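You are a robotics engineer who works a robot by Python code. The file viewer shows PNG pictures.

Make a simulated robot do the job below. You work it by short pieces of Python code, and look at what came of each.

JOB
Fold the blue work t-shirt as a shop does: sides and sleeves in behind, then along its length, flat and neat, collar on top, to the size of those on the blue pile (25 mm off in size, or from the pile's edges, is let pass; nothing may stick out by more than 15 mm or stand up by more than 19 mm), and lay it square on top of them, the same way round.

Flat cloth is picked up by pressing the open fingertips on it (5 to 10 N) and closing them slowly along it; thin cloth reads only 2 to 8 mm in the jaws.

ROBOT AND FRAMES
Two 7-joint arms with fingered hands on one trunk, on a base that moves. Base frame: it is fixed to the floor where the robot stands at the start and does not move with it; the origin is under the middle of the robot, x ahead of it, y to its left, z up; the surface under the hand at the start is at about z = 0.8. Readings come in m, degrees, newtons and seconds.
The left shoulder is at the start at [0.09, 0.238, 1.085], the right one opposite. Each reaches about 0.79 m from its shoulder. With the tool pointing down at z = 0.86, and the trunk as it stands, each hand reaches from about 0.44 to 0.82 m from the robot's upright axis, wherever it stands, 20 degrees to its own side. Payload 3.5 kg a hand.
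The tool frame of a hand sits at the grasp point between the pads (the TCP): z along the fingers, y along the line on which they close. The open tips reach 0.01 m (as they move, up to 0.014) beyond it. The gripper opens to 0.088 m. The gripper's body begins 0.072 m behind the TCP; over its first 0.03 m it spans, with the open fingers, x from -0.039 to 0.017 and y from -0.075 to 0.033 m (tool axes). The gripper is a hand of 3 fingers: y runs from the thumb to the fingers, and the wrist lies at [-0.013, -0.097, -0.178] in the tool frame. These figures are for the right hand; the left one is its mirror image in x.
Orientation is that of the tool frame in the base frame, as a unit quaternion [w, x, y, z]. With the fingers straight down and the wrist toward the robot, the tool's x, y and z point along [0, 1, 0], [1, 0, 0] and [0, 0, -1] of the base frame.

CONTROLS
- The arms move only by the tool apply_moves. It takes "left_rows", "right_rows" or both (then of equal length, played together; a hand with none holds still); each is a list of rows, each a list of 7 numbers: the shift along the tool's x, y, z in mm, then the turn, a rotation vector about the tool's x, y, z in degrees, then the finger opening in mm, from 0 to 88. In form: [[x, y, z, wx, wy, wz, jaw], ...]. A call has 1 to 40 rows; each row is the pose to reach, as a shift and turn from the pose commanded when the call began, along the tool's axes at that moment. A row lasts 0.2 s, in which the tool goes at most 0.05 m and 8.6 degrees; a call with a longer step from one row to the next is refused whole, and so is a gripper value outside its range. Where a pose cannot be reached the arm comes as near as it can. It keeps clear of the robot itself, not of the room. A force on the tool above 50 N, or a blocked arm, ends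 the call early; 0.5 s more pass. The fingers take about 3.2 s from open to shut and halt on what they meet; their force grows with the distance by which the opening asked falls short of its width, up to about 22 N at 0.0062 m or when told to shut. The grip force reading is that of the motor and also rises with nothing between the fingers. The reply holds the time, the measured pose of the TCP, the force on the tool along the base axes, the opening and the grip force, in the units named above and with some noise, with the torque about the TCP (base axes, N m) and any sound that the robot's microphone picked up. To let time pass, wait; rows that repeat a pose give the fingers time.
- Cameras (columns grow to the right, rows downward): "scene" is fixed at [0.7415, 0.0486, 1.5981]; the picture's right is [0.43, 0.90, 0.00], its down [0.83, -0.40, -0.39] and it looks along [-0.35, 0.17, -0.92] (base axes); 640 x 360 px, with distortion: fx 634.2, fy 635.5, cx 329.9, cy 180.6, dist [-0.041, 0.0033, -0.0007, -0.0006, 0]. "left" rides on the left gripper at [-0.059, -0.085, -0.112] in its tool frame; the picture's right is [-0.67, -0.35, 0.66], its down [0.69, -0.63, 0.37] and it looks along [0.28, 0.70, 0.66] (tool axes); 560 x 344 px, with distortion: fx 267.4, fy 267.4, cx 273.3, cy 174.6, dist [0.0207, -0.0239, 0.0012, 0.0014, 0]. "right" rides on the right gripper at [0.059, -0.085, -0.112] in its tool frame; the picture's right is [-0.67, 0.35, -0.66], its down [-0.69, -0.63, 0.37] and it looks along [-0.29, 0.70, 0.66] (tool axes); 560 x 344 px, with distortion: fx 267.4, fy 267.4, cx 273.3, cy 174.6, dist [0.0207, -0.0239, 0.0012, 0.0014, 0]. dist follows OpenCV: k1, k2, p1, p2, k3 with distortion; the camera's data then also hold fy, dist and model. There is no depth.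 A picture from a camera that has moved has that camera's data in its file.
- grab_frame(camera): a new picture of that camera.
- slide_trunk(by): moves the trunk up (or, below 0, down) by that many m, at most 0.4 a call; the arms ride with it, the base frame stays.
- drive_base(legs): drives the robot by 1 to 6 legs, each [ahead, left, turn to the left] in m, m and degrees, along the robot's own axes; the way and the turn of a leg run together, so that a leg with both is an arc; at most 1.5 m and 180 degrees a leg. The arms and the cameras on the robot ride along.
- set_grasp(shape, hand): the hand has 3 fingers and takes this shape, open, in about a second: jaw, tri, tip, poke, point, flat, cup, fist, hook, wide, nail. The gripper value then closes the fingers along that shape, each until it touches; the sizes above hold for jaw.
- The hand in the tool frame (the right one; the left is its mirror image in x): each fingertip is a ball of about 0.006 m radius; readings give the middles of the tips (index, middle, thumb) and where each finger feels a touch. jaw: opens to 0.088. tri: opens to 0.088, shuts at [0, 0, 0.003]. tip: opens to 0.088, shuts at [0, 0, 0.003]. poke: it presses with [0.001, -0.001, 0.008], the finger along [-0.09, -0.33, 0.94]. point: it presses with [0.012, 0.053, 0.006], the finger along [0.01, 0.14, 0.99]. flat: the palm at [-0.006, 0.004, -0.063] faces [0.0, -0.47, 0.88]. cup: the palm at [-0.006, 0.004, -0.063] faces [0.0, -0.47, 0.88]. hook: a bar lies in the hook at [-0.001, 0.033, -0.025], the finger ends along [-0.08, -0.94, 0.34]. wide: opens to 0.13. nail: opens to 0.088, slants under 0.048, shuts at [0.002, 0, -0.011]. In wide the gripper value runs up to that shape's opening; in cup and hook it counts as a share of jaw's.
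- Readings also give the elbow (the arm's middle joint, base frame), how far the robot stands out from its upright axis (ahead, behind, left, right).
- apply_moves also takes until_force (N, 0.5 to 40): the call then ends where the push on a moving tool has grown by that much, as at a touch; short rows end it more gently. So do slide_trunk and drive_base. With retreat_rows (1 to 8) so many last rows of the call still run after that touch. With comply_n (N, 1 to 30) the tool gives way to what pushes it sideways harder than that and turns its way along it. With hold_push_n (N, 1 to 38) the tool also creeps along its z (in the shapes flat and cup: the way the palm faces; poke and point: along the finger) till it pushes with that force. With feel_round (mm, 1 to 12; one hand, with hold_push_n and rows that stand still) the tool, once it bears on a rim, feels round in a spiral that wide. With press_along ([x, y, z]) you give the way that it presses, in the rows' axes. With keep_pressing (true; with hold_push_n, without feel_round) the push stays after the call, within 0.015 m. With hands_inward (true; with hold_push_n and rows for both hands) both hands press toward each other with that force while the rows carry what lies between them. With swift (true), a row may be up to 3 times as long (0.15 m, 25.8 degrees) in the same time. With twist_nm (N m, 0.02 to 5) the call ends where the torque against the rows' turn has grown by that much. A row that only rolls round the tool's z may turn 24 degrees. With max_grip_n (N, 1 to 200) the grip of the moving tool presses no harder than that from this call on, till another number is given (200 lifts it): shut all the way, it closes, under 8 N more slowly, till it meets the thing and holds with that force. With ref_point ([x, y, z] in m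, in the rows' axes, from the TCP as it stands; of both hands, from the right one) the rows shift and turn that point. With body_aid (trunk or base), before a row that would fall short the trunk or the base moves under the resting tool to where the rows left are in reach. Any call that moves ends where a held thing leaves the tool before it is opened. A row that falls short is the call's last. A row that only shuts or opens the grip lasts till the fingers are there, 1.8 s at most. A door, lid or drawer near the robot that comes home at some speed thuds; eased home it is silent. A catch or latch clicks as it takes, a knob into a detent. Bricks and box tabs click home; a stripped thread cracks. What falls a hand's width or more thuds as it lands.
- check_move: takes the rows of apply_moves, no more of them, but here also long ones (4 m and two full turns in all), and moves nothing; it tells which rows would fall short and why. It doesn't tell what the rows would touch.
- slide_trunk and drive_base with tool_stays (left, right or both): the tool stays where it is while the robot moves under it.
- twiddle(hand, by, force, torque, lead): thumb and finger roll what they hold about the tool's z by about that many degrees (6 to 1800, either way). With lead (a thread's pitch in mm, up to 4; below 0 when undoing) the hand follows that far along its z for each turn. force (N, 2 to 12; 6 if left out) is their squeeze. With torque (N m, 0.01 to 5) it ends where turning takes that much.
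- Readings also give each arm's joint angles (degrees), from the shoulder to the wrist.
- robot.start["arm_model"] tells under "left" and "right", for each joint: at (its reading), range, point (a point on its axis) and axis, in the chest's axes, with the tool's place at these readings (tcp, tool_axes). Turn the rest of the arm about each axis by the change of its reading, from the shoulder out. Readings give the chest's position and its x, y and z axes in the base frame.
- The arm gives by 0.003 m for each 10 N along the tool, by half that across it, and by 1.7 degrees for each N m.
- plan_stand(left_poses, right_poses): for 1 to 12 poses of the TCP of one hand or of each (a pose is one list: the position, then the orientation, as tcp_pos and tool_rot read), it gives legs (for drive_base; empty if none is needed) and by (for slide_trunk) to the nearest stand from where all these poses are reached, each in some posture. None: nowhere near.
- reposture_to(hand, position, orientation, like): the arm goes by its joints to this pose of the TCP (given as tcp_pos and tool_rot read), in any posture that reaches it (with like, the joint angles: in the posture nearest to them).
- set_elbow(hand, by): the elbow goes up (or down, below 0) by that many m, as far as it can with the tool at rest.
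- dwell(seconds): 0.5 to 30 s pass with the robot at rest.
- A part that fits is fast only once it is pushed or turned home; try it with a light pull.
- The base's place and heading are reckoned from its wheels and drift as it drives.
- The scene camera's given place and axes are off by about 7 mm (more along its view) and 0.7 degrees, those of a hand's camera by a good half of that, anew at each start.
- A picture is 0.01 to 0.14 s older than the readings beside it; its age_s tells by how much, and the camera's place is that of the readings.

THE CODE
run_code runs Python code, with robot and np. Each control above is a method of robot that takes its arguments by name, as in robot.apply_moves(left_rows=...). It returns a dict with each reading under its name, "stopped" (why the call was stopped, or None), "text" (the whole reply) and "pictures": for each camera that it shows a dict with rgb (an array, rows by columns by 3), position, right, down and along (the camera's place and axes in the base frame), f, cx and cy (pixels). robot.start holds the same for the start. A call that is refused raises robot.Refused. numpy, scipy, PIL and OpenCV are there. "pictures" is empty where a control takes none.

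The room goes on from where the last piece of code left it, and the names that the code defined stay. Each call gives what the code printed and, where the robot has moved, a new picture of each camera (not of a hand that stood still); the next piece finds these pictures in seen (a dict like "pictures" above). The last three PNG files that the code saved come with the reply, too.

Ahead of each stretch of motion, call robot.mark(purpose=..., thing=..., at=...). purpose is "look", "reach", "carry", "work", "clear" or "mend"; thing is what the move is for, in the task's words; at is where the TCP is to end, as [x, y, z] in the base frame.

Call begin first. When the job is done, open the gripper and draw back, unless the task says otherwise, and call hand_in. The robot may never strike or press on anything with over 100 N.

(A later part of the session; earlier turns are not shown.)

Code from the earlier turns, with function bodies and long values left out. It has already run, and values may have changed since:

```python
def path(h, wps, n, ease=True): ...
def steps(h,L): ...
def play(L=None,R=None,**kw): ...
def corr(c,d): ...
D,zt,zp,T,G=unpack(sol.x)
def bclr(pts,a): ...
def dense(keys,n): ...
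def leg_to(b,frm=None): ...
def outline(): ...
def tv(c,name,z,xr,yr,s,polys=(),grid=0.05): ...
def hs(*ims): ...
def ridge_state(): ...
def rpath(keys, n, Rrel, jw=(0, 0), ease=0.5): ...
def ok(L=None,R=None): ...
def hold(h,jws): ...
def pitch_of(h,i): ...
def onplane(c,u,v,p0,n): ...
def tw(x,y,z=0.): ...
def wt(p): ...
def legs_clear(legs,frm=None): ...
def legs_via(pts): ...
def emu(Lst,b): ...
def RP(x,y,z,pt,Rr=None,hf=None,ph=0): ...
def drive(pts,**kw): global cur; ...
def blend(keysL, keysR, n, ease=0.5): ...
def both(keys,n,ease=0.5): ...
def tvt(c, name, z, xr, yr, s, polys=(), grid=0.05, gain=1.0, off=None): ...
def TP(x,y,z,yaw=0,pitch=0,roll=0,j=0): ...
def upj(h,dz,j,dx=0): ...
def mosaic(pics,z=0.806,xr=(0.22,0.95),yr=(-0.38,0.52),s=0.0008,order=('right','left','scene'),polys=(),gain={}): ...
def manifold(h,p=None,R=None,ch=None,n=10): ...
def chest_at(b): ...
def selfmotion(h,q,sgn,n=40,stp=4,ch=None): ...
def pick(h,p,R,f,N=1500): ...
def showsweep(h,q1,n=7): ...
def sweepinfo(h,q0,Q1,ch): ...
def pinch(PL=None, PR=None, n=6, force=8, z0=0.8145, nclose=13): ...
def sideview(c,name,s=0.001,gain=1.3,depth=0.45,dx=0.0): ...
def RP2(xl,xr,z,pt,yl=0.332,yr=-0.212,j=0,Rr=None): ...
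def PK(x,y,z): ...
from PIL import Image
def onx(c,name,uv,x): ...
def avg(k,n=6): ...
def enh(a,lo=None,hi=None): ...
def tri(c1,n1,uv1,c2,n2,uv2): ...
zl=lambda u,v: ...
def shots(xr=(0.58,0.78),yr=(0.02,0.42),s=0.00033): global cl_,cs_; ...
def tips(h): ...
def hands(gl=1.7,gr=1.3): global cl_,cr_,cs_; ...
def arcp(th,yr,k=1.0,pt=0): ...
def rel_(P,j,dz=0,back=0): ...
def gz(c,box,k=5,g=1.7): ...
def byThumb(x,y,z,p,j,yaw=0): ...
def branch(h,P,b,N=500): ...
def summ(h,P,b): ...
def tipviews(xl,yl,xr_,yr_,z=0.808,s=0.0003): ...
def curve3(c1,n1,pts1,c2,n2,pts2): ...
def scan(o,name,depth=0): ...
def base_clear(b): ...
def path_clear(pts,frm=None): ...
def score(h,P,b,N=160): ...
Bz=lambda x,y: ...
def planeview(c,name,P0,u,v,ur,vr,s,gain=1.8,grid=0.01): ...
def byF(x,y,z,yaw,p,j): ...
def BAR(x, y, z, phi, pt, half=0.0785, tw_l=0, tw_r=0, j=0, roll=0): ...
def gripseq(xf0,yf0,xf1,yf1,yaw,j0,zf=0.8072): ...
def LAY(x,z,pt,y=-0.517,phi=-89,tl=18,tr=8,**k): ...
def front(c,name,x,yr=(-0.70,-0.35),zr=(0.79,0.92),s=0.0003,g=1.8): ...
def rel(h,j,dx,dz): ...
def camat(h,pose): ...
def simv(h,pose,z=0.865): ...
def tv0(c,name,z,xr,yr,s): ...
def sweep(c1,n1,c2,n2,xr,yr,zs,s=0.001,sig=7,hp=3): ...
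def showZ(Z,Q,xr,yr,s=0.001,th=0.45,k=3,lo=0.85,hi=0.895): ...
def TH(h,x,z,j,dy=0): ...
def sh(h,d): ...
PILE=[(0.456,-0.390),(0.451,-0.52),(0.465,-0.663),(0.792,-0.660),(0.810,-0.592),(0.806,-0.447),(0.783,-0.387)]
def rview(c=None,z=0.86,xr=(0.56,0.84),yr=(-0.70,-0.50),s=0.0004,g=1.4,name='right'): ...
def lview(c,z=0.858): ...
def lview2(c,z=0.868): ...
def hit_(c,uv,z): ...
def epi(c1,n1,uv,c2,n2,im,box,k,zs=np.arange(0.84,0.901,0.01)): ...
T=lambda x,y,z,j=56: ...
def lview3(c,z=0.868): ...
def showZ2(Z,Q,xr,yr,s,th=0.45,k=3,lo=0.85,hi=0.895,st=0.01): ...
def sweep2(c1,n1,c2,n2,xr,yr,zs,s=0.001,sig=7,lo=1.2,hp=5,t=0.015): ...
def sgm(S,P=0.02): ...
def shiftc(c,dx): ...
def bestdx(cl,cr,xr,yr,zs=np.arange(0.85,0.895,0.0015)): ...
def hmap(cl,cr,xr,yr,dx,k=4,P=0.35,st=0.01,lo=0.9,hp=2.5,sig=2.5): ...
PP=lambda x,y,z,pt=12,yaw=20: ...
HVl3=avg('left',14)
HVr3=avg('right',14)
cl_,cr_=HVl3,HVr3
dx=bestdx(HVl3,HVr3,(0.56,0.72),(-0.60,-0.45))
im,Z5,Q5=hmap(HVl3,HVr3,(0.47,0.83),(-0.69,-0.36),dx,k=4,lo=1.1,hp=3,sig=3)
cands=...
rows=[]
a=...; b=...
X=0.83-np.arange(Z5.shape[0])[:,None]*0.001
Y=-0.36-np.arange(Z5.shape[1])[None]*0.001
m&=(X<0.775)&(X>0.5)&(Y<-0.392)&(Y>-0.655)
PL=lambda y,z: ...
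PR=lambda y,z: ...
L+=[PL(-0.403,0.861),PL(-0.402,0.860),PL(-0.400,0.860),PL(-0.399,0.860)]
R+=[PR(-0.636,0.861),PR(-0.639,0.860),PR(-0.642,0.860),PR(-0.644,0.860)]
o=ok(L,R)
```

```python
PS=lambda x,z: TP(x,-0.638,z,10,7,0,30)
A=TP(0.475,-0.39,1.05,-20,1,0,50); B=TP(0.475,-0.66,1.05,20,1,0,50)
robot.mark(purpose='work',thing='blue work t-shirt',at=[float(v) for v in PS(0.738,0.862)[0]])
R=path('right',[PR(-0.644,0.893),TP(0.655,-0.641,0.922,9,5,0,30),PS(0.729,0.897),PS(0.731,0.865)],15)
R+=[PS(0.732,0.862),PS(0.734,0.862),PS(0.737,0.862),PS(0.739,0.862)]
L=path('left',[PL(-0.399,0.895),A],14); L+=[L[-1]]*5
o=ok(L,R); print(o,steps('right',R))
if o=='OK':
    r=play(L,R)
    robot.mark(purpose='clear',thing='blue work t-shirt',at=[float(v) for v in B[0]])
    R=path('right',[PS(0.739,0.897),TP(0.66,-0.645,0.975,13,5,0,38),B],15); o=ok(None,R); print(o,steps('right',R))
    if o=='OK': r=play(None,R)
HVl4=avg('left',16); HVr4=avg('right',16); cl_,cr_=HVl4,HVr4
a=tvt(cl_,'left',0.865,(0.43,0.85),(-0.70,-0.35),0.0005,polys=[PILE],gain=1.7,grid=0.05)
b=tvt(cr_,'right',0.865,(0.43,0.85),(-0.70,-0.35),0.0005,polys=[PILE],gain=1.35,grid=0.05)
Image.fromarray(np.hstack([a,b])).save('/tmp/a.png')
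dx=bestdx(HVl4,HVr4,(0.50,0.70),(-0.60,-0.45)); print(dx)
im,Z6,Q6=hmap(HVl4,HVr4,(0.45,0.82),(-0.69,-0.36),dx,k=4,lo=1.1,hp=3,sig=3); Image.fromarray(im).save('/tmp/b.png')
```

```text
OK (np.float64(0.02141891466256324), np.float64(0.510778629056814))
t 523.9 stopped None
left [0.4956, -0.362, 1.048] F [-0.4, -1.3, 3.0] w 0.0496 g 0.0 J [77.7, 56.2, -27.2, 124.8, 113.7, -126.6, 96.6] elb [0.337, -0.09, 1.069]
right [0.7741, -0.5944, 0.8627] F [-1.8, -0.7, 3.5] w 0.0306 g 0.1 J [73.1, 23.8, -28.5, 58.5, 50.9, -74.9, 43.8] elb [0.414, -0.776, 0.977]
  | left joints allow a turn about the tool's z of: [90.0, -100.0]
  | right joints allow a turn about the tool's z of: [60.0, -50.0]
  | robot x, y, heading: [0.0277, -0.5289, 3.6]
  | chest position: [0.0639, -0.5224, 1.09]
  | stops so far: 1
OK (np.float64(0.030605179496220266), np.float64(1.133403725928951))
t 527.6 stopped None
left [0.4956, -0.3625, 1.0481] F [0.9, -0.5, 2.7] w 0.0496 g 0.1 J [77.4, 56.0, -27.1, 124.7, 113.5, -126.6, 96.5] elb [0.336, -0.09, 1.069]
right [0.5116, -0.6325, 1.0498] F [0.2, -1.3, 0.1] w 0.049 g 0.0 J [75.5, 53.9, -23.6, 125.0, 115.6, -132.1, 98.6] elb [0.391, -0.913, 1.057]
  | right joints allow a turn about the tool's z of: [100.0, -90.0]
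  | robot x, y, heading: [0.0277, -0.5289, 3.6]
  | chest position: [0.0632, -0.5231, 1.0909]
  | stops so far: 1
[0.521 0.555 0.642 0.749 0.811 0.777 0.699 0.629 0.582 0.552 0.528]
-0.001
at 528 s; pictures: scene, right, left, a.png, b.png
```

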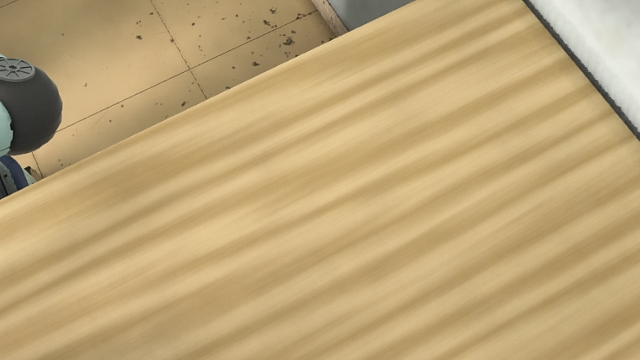

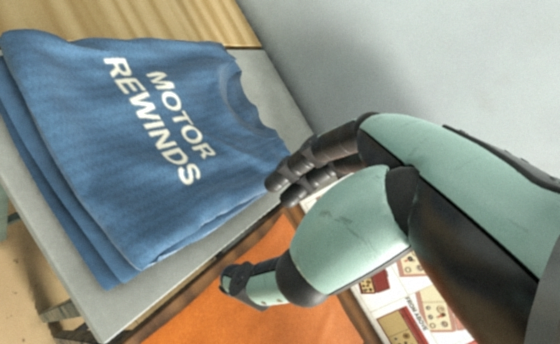

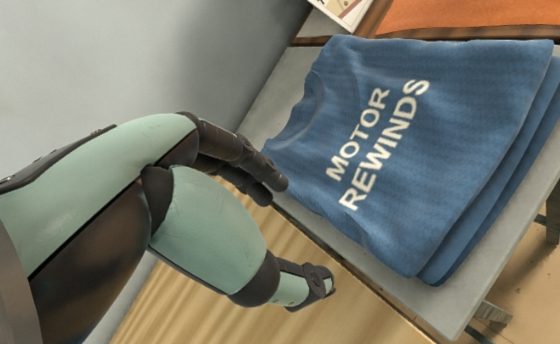

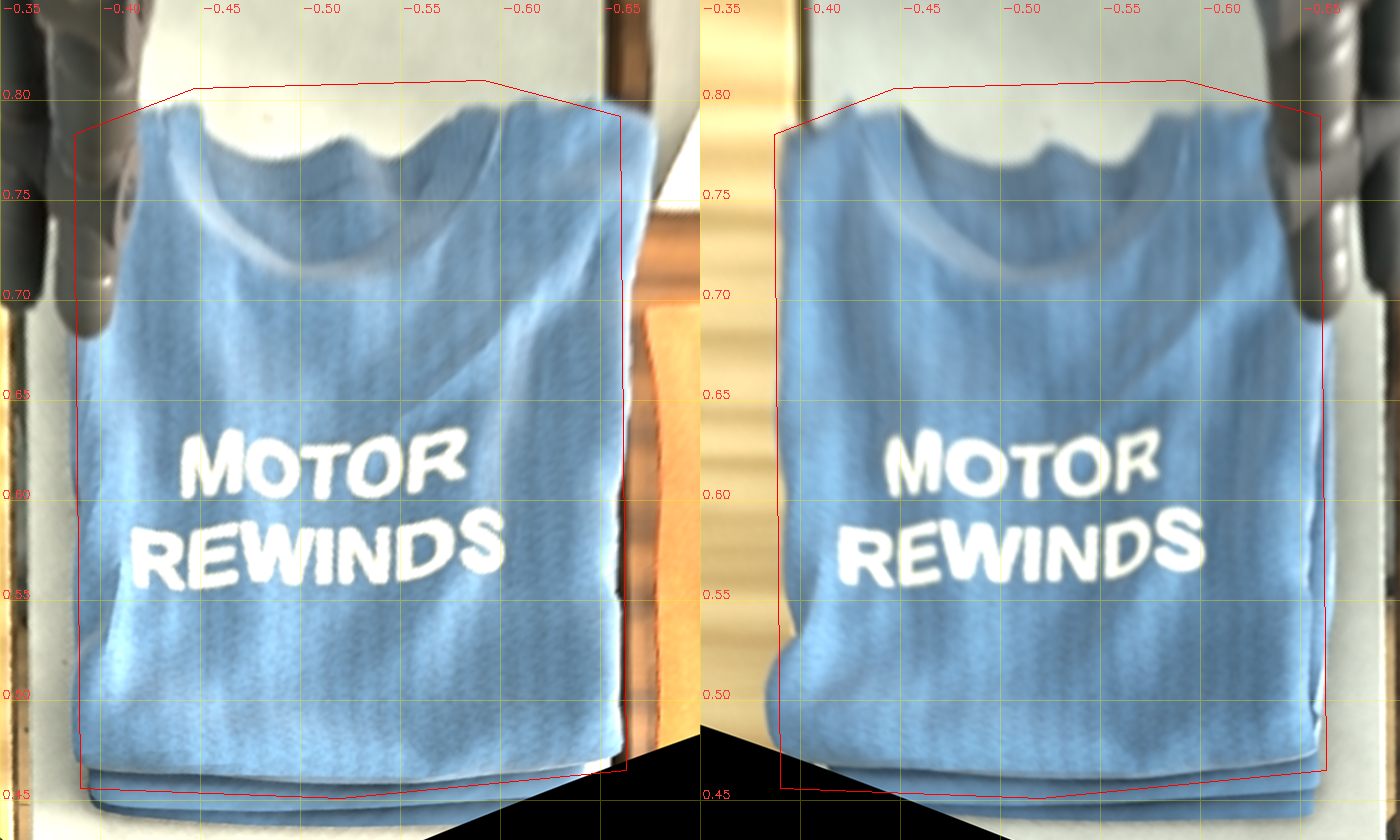

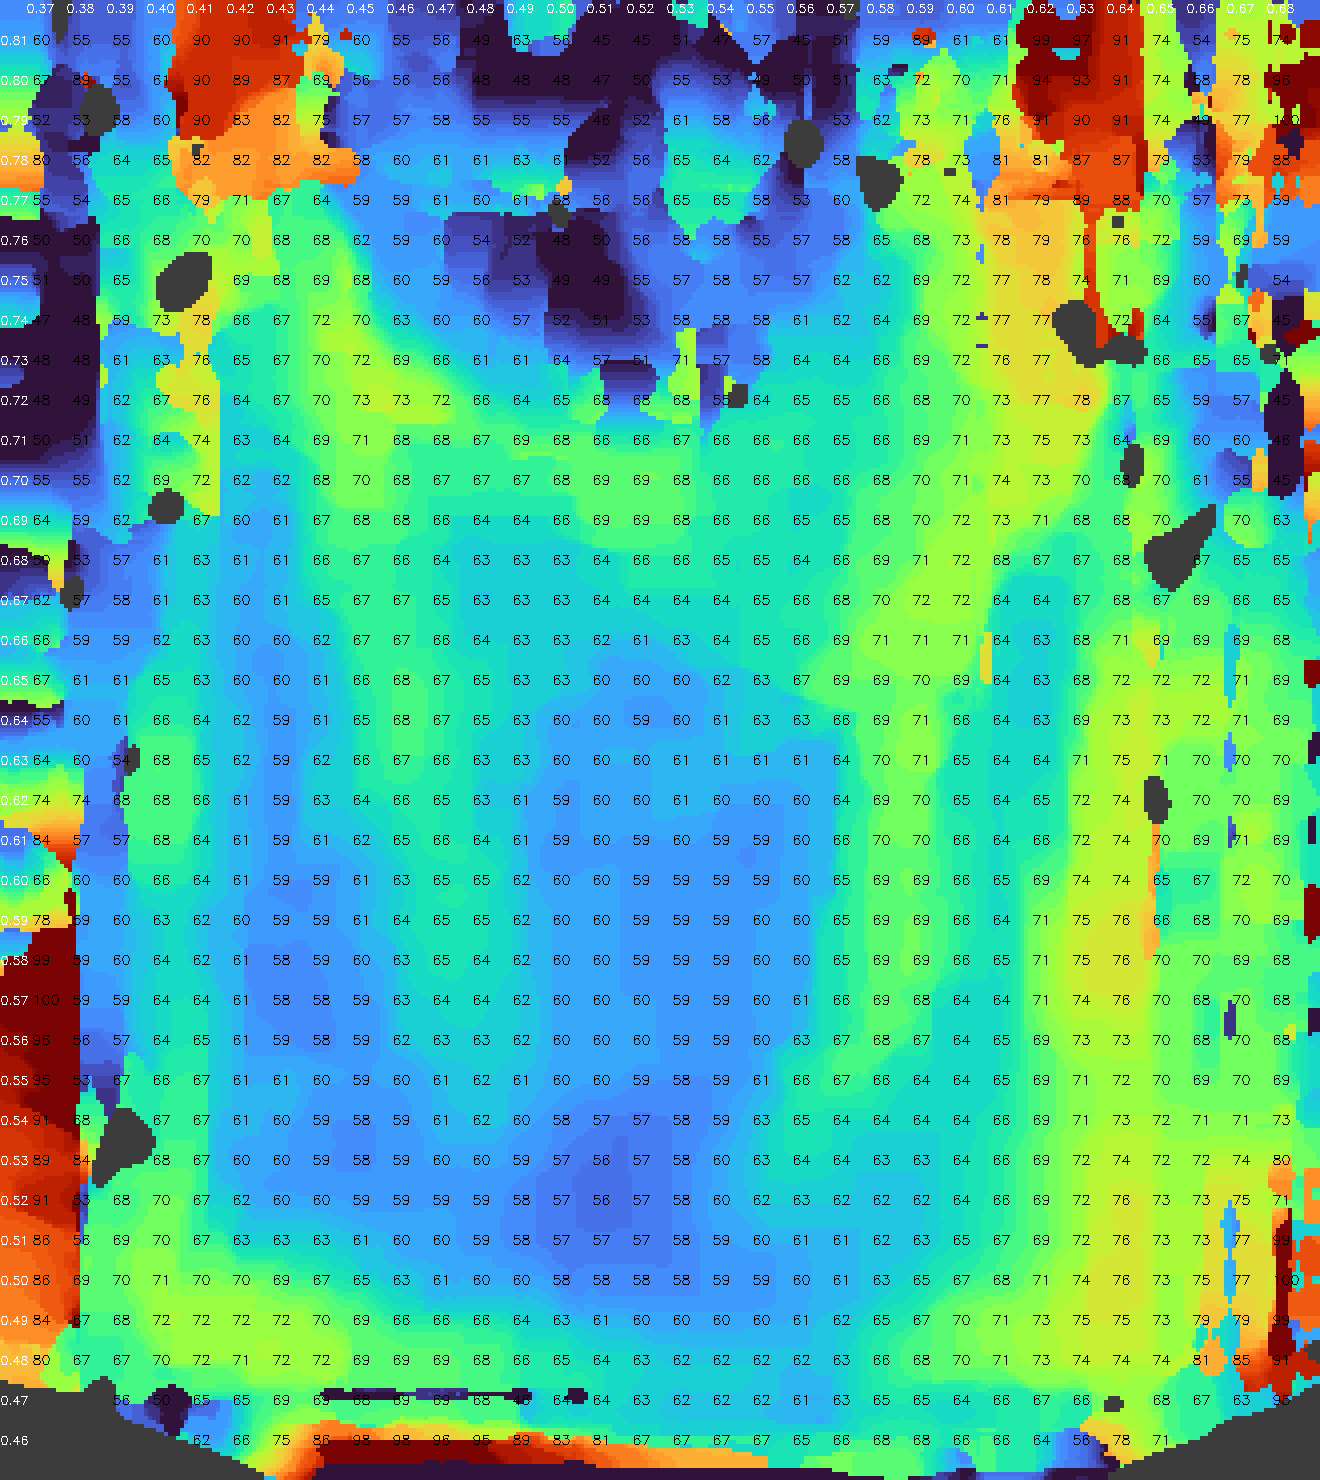

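```python
cands=[((0.47,-0.33,1.06,-17,3),(0.47,-0.72,1.06,17,3)),((0.47,-0.34,1.04,-16,0),(0.47,-0.71,1.04,16,0)),((0.46,-0.32,1.05,-20,2),(0.46,-0.73,1.05,20,2))]
rows=[]
for a,b in cands:
    A=TP(*a,0,80);B=TP(*b,0,80)
    rows.append(np.hstack([simv('left',A,0.87),simv('right',B,0.87)]))
    print(ok(path('left',[A],6),path('right',[B],6)), wt(camat('left',A)['position']).round(3), wt(camat('right',B)['position']).round(3))
Image.fromarray(np.vstack(rows)).save('/tmp/b.png')
```

```text
OK [ 0.365 -0.361  1.165] [ 0.366 -0.691  1.167]
OK [ 0.371 -0.374  1.15 ] [ 0.372 -0.678  1.152]
OK [ 0.355 -0.346  1.157] [ 0.357 -0.706  1.159]
at 528 s; pictures: scene, b.png
```

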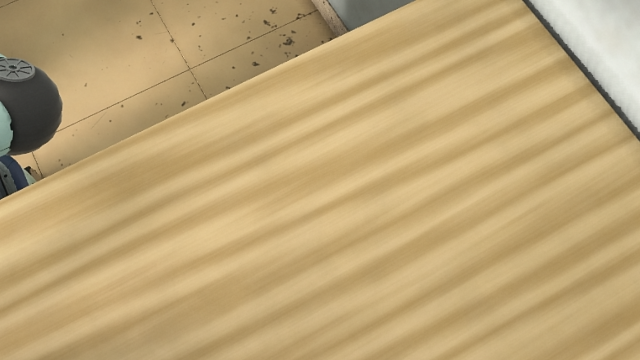

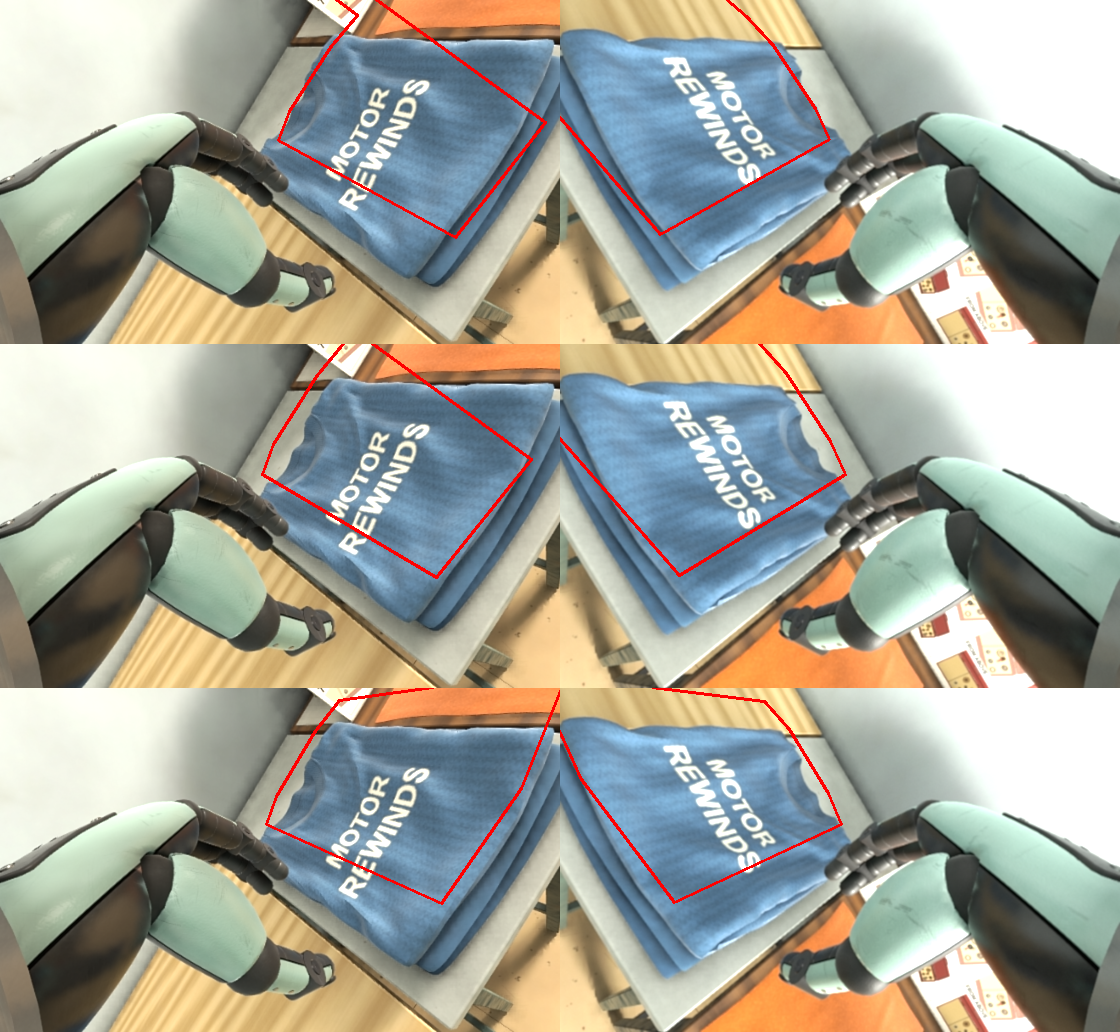

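```python
A=TP(0.465,-0.338,1.05,-19,1,0,80); B=TP(0.465,-0.712,1.05,19,1,0,80)
robot.mark(purpose='clear',thing='blue work t-shirt',at=[float(v) for v in B[0]])
L=path('left',[A],6); R=path('right',[B],6); o=ok(L,R); print(o)
if o=='OK': r=play(L,R)
HVl5=avg('left',16); HVr5=avg('right',16); cl_,cr_=HVl5,HVr5; print(wt(cl_['position']),wt(cr_['position']))
a=tvt(cl_,'left',0.858,(0.43,0.85),(-0.70,-0.35),0.0005,polys=[PILE],gain=1.7,grid=0.05)
b=tvt(cr_,'right',0.865,(0.43,0.85),(-0.70,-0.35),0.0005,polys=[PILE],gain=1.35,grid=0.05)
Image.fromarray(np.hstack([a,b])).save('/tmp/a.png')
dx=bestdx(HVl5,HVr5,(0.50,0.70),(-0.60,-0.45)); print(dx)
im,Z7,Q7=hmap(HVl5,HVr5,(0.45,0.82),(-0.69,-0.36),dx,k=4,lo=1.1,hp=3,sig=3); Image.fromarray(im).save('/tmp/b.png')
Image.fromarray(np.hstack([gz(HVl5,(240,0,560,290),3,1.7),gz(HVr5,(0,0,320,290),3,1.4)])).save('/tmp/c.png')
```

```text
OK
t 529.6 stopped None
left [0.4827, -0.3112, 1.0481] F [-1.7, 0.3, 3.5] w 0.0806 g 0.0 J [69.4, 63.7, -18.1, 127.5, 116.7, -124.4, 90.4] elb [0.299, -0.053, 1.062]
right [0.5045, -0.6843, 1.05] F [1.9, -0.6, -0.8] w 0.0799 g 0.0 J [67.8, 60.9, -14.4, 127.6, 119.5, -130.7, 93.2] elb [0.36, -0.953, 1.049]
  | left joints allow a turn about the tool's z of: [90.0, -110.0]
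  | right joints allow a turn about the tool's z of: [110.0, -90.0]
  | robot x, y, heading: [0.0278, -0.5289, 3.6]
  | chest position: [0.0638, -0.5229, 1.0901]
  | stops so far: 1
[ 0.36263666 -0.36594745  1.1586    ] [ 0.36423131 -0.68535156  1.1616    ]
[0.531 0.562 0.633 0.72  0.764 0.726 0.656 0.601 0.572 0.556 0.539]
-0.001
at 530 s; pictures: scene, right, left, a.png, b.png, c.png
```

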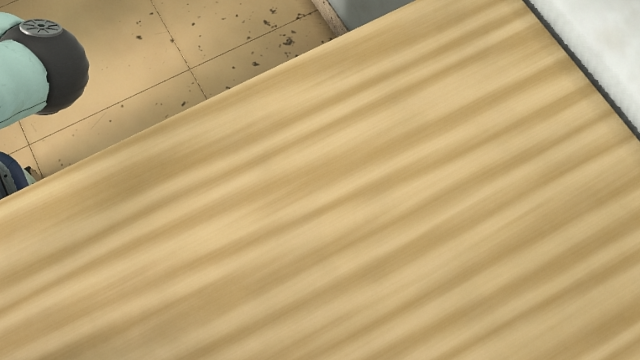

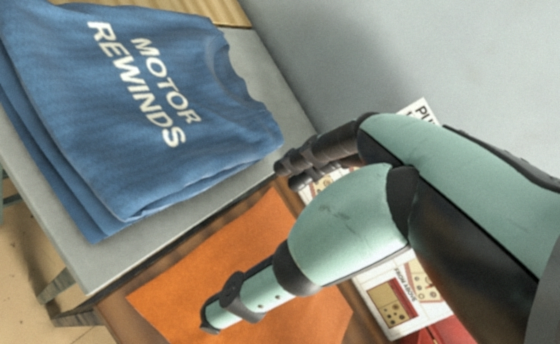

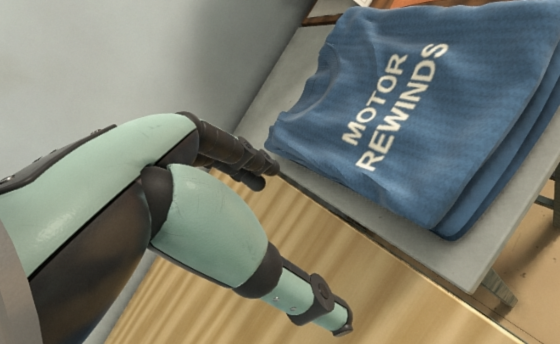

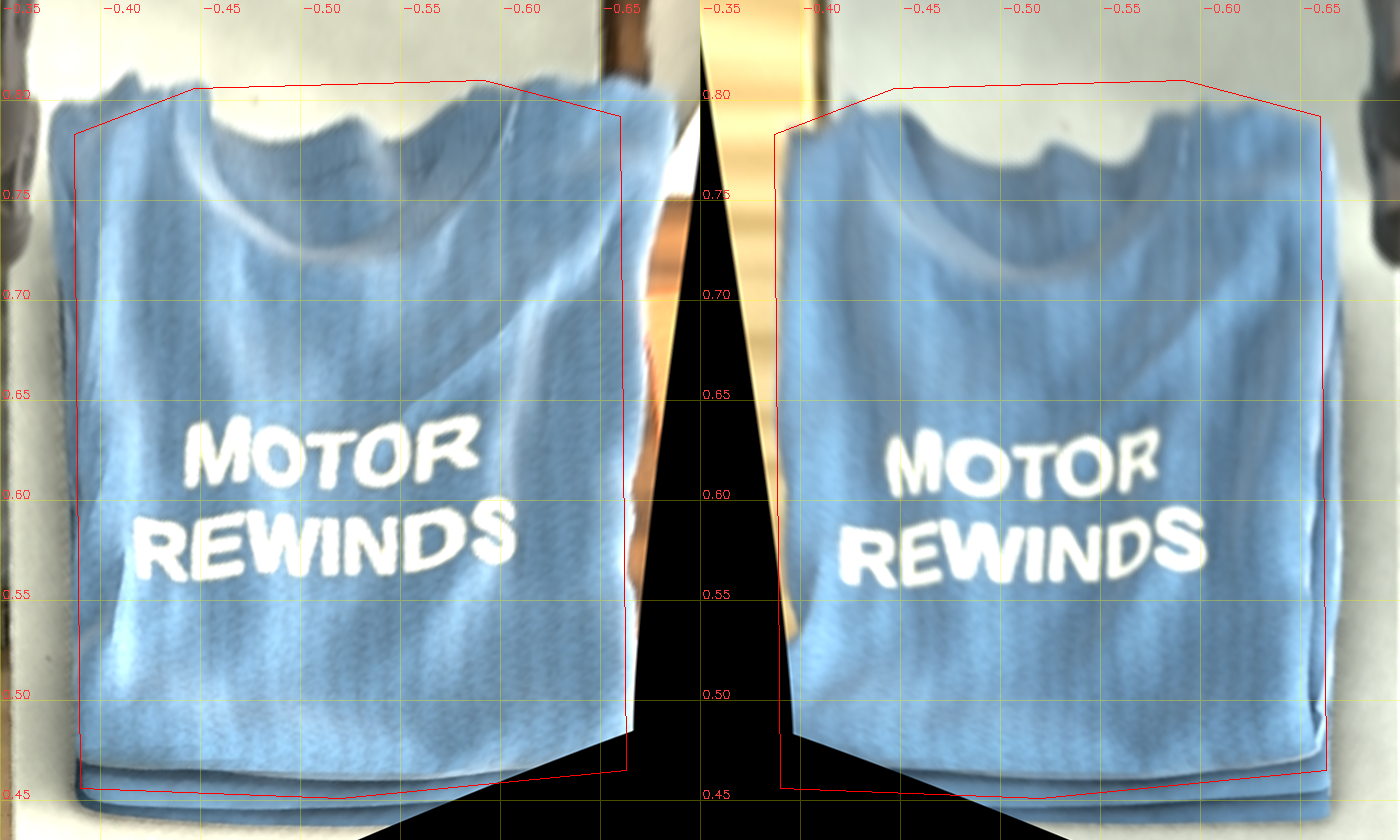

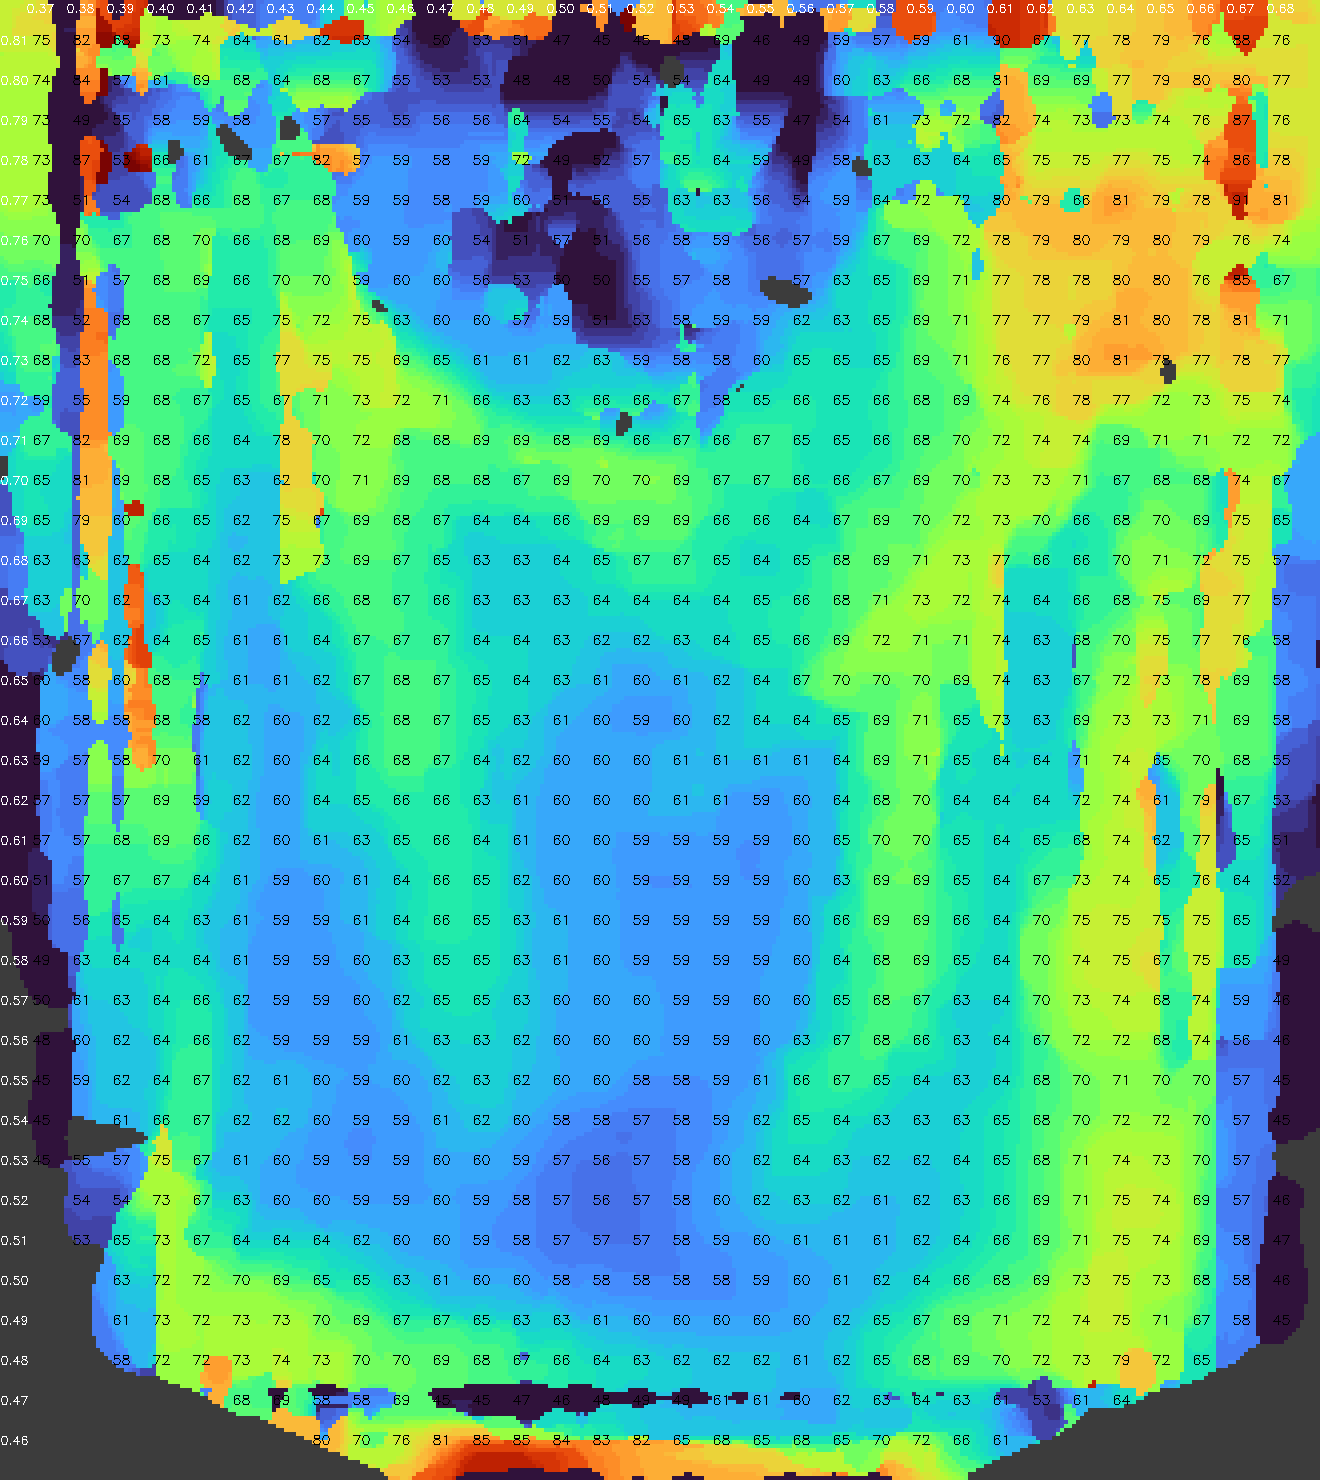

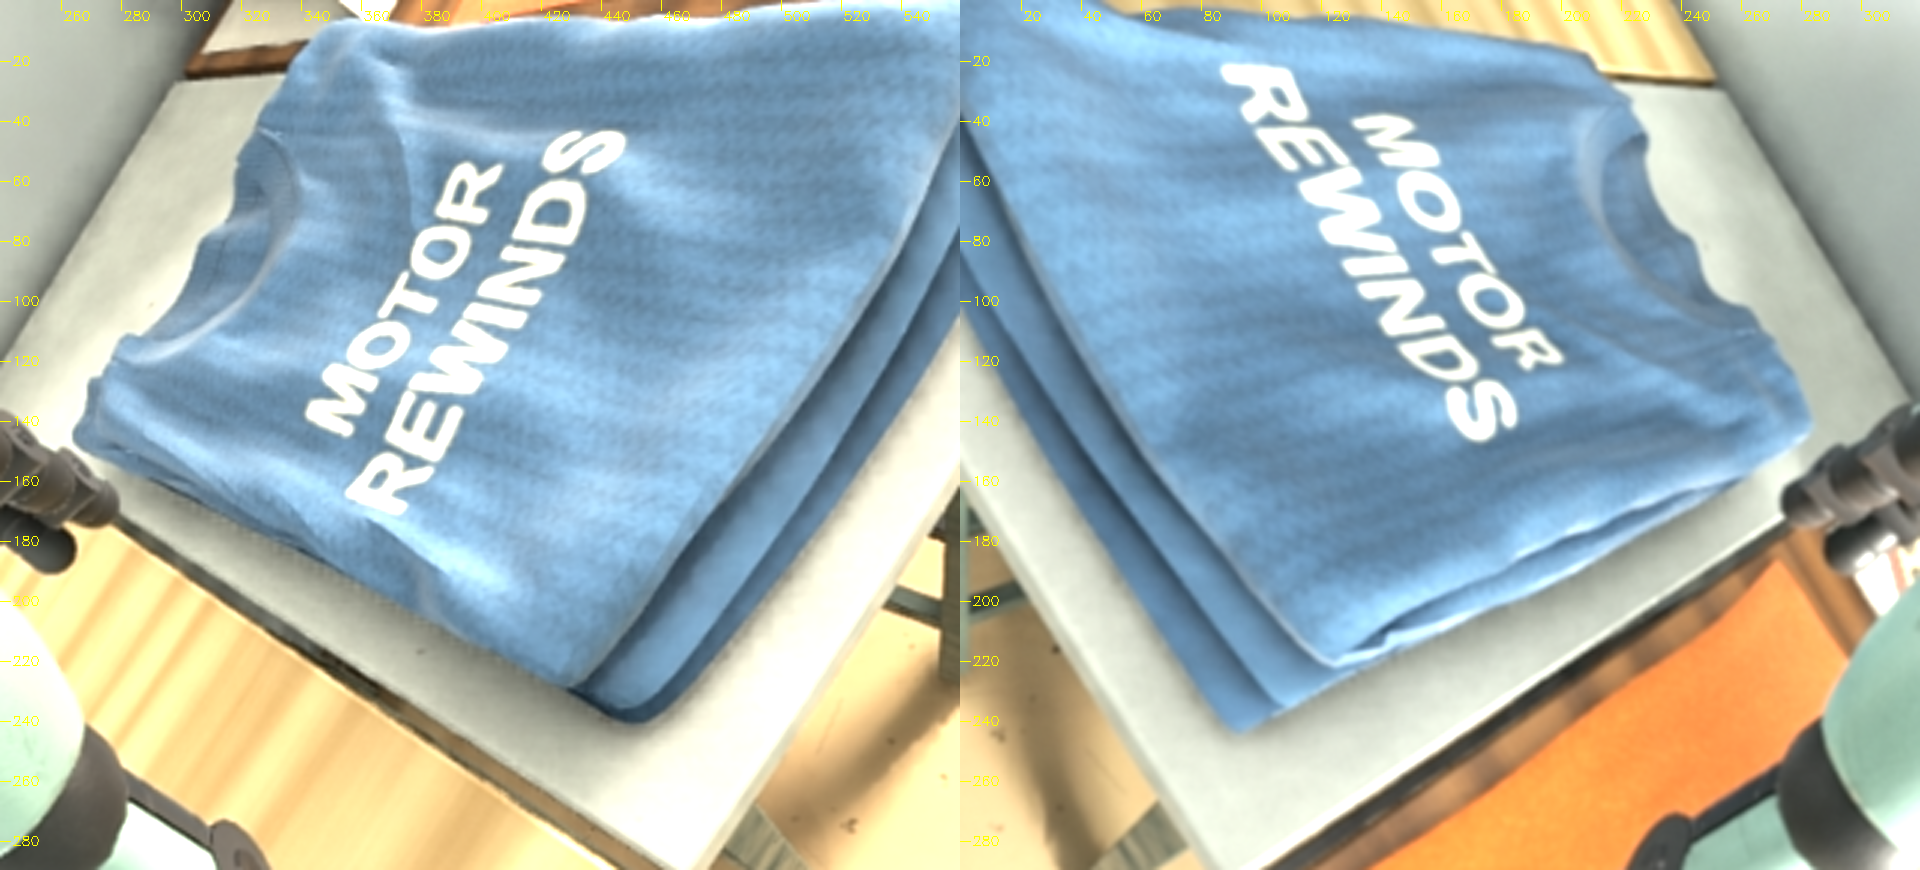

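```python
Image.fromarray(np.hstack([gz(HVl3,(255,95,345,205),9,2.0),gz(HVr3,(150,0,240,110),9,1.5)])).save('/tmp/a.png')
Image.fromarray(np.hstack([gz(HVl5,(250,85,340,185),9,2.0),gz(HVr5,(165,0,255,100),9,1.5)])).save('/tmp/b.png')
```

```text
at 530 s; pictures: a.png, b.png
```

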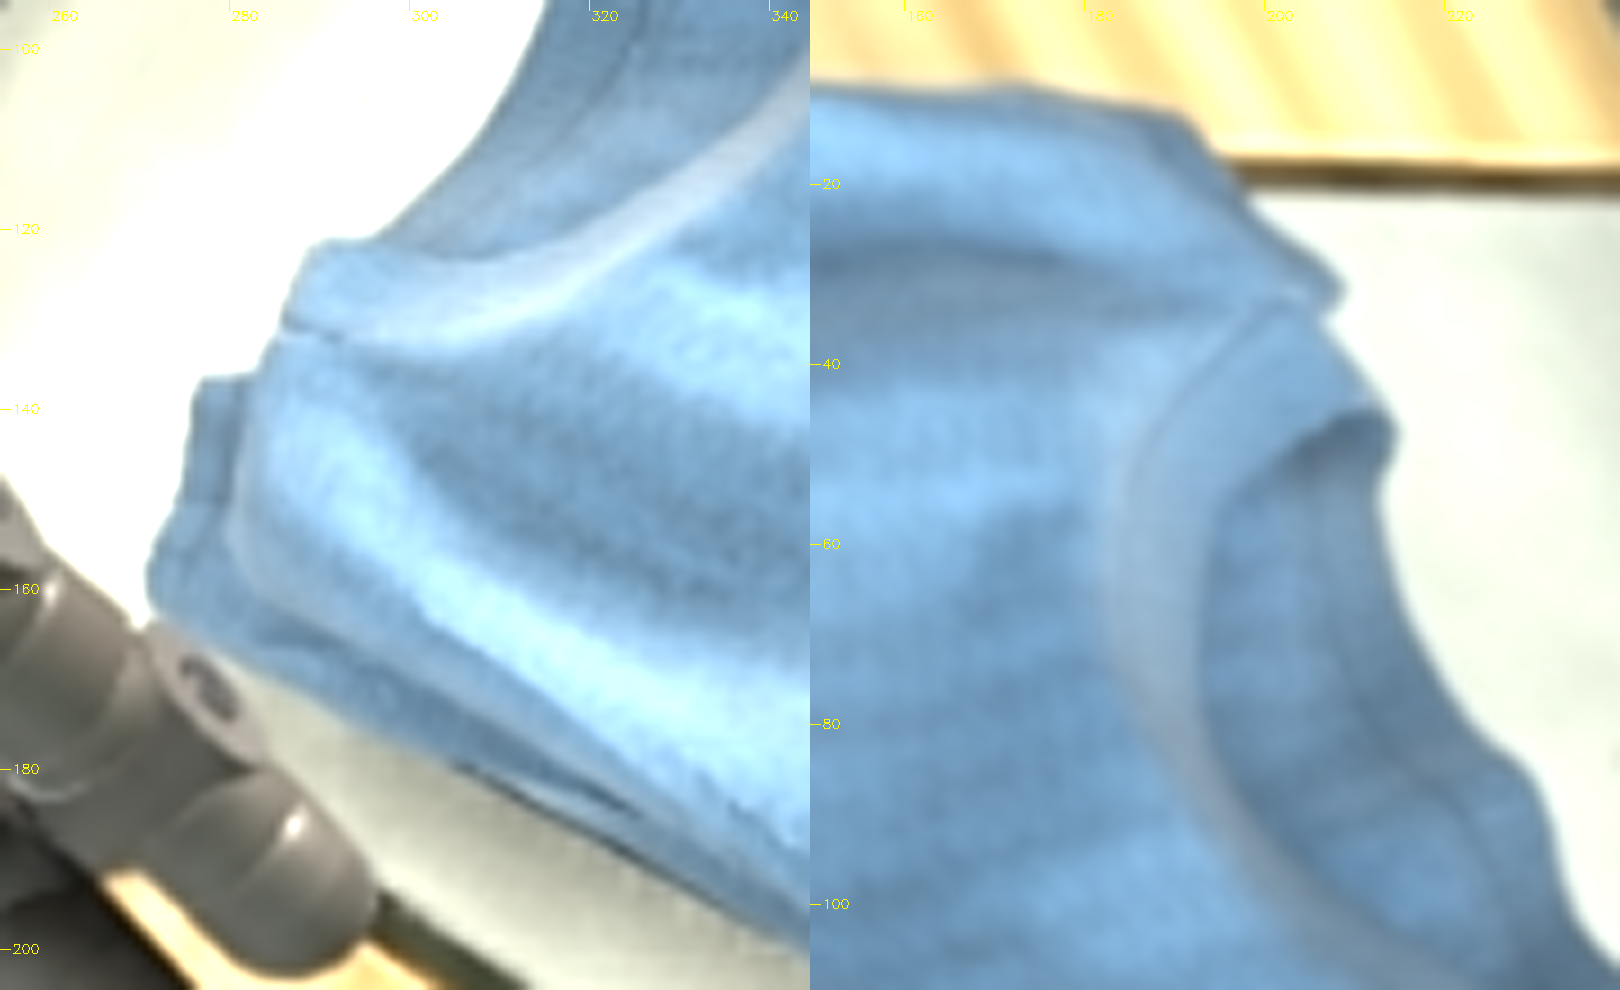

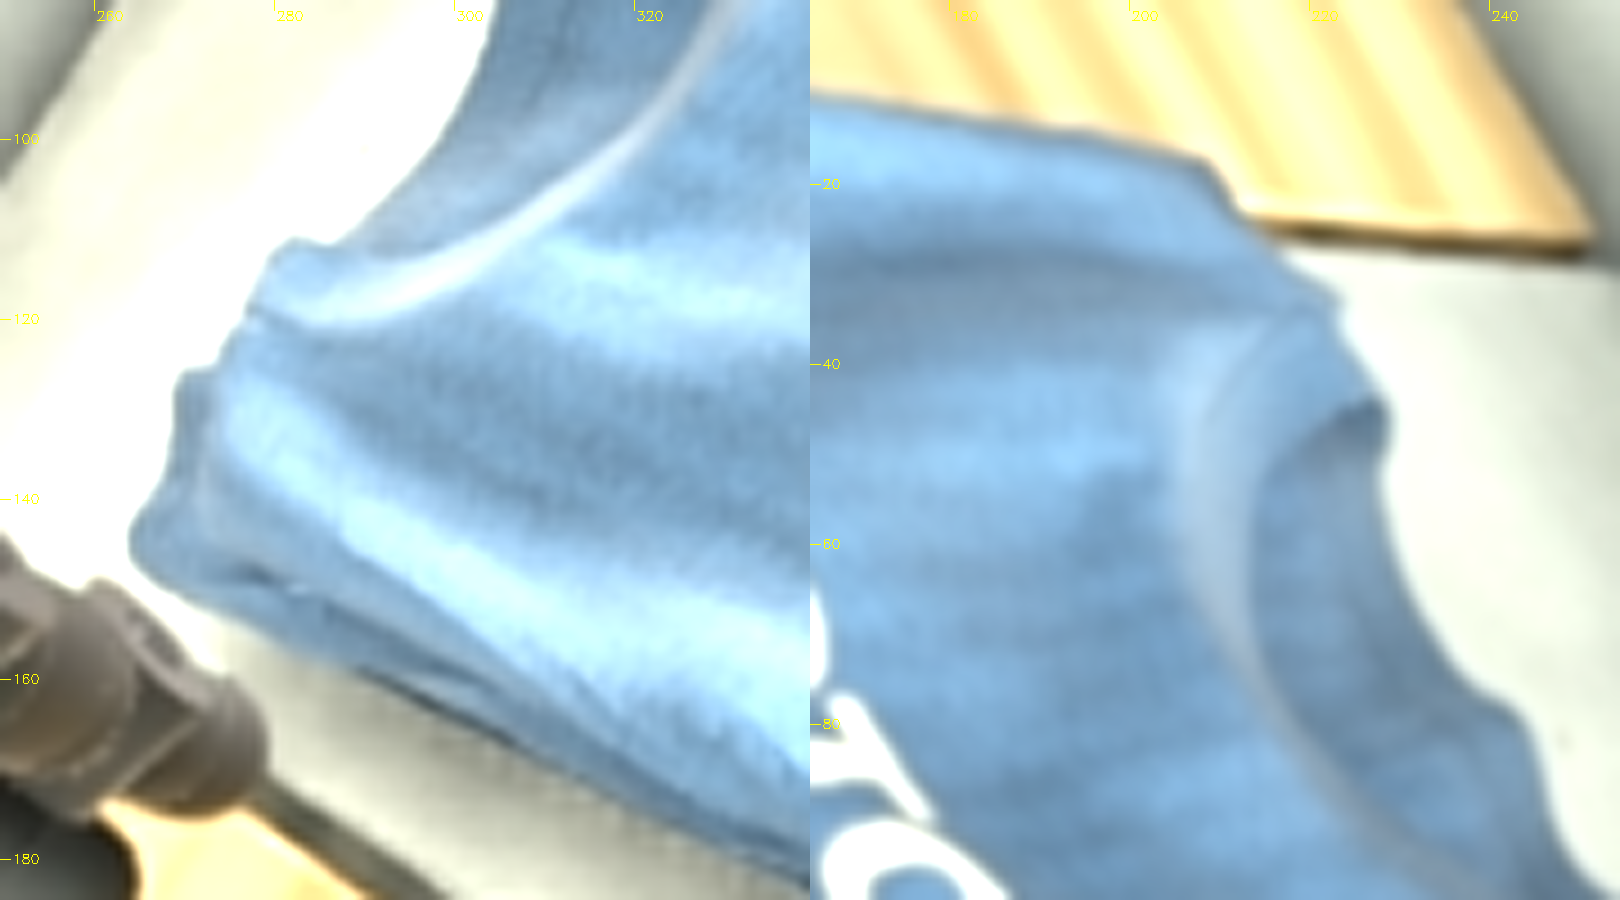

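```python
R3=shiftc(HVr3,-0.001); R5=shiftc(HVr5,-0.001)
for n,u1,u2 in [('hem corner',(272,160),(191,13)),('spike',(277,138),(208.5,31)),('neck tip',(289.5,122),(214,47)),('collar seam',(286,130.5),(203,32)),('shoulder',(281.5,157),(184,14))]: print(n,tri(HVl3,'left',u1,R3,'right',u2))
for n,u1,u2 in [('hem corner',(264.5,145),(208,17.5)),('spike',(270,126.5),(223,32.5)),('neck tip',(281.5,111.5),(228,45)),('collar seam',(277.5,119),(219,34)),('R neck',(319,52),(262,103)),('R shoulder',(350,7),(283,142))]: print(n,tri(HVl5,'left',u1,R5,'right',u2))
cc_=corr(HVl3,D['left'])
for uv in [(281.5,140),(280.5,152),(283,160),(292,165),(310,176)]: print(uv,hit_(cc_,uv,0.863).round(3))
for uv in [(276,145),(274.5,151),(271,158),(272,163),(285,171)]: print(uv,hit_(cc_,uv,0.85).round(3))
```

```text
hem corner (array([ 0.8063, -0.3789,  0.8472]), np.float64(0.0021))
spike (array([ 0.8176, -0.4171,  0.8523]), np.float64(0.0001))
neck tip (array([ 0.8043, -0.4508,  0.8571]), np.float64(0.0014))
collar seam (array([ 0.7848, -0.4328,  0.8708]), np.float64(0.0022))
shoulder (array([ 0.7777, -0.3918,  0.8585]), np.float64(0.0025))
hem corner (array([ 0.8046, -0.3793,  0.8496]), np.float64(0.0011))
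spike (array([ 0.8146, -0.4166,  0.855 ]), np.float64(0.0015))
neck tip (array([ 0.7965, -0.4508,  0.8628]), np.float64(0.0022))
collar seam (array([ 0.7819, -0.4325,  0.8699]), np.float64(0.0048))
R neck (array([ 0.7883, -0.5792,  0.8676]), np.float64(0.0034))
R shoulder (array([ 0.7663, -0.6635,  0.8781]), np.float64(0.0032))
(281.5, 140) [ 0.793 -0.416  0.863]
(280.5, 152) [ 0.779 -0.398  0.863]
(283, 160) [ 0.764 -0.389  0.863]
(292, 165) [ 0.741 -0.389  0.863]
(310, 176) [ 0.699 -0.389  0.863]
(276, 145) [ 0.813 -0.405  0.85 ]
(274.5, 151) [ 0.808 -0.395  0.85 ]
(271, 158) [ 0.807 -0.381  0.85 ]
(272, 163) [ 0.798 -0.375  0.85 ]
(285, 171) [ 0.76  -0.375  0.85 ]
at 530 s; pictures: none, as the robot has not moved
```

```python
DY=0.026
robot.mark(purpose='mend',thing='blue work t-shirt',at=[float(v) for v in TH('left',0.484,0.851,38,DY)[0]])
L=path('left',[TP(0.462,-0.40,0.925,-9,32,0,48),TH('left',0.440,0.868,42,DY),TH('left',0.449,0.8505,42,DY)],14)
L+=[TH('left',x,z,j,DY) for x,z,j in [(0.455,0.8495,42),(0.462,0.8495,42),(0.469,0.850,42),(0.476,0.8505,41),(0.481,0.851,39),(0.484,0.851,38)]]
o=ok(L,None); print(o,steps('left',L))
if o=='OK': r=play(L,None)
hands(1.7,1.3)
def farleft(c,name='right',z=0.853,g=1.6): return tvt(c,name,z,(0.70,0.85),(-0.50,-0.35),0.0003,polys=[PILE],gain=g,grid=0.01)
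Image.fromarray(np.hstack([farleft(HVr5),farleft(cr_)])).save('/tmp/b.png')
```

```text
left (row 7: joint 4 at its end (1 is at the shoulder); short by 0.007 m and 2.0 (np.float64(0.017999927339220664), np.float64(4.083686174678974))
at 530 s; pictures: scene, a.png, b.png
```

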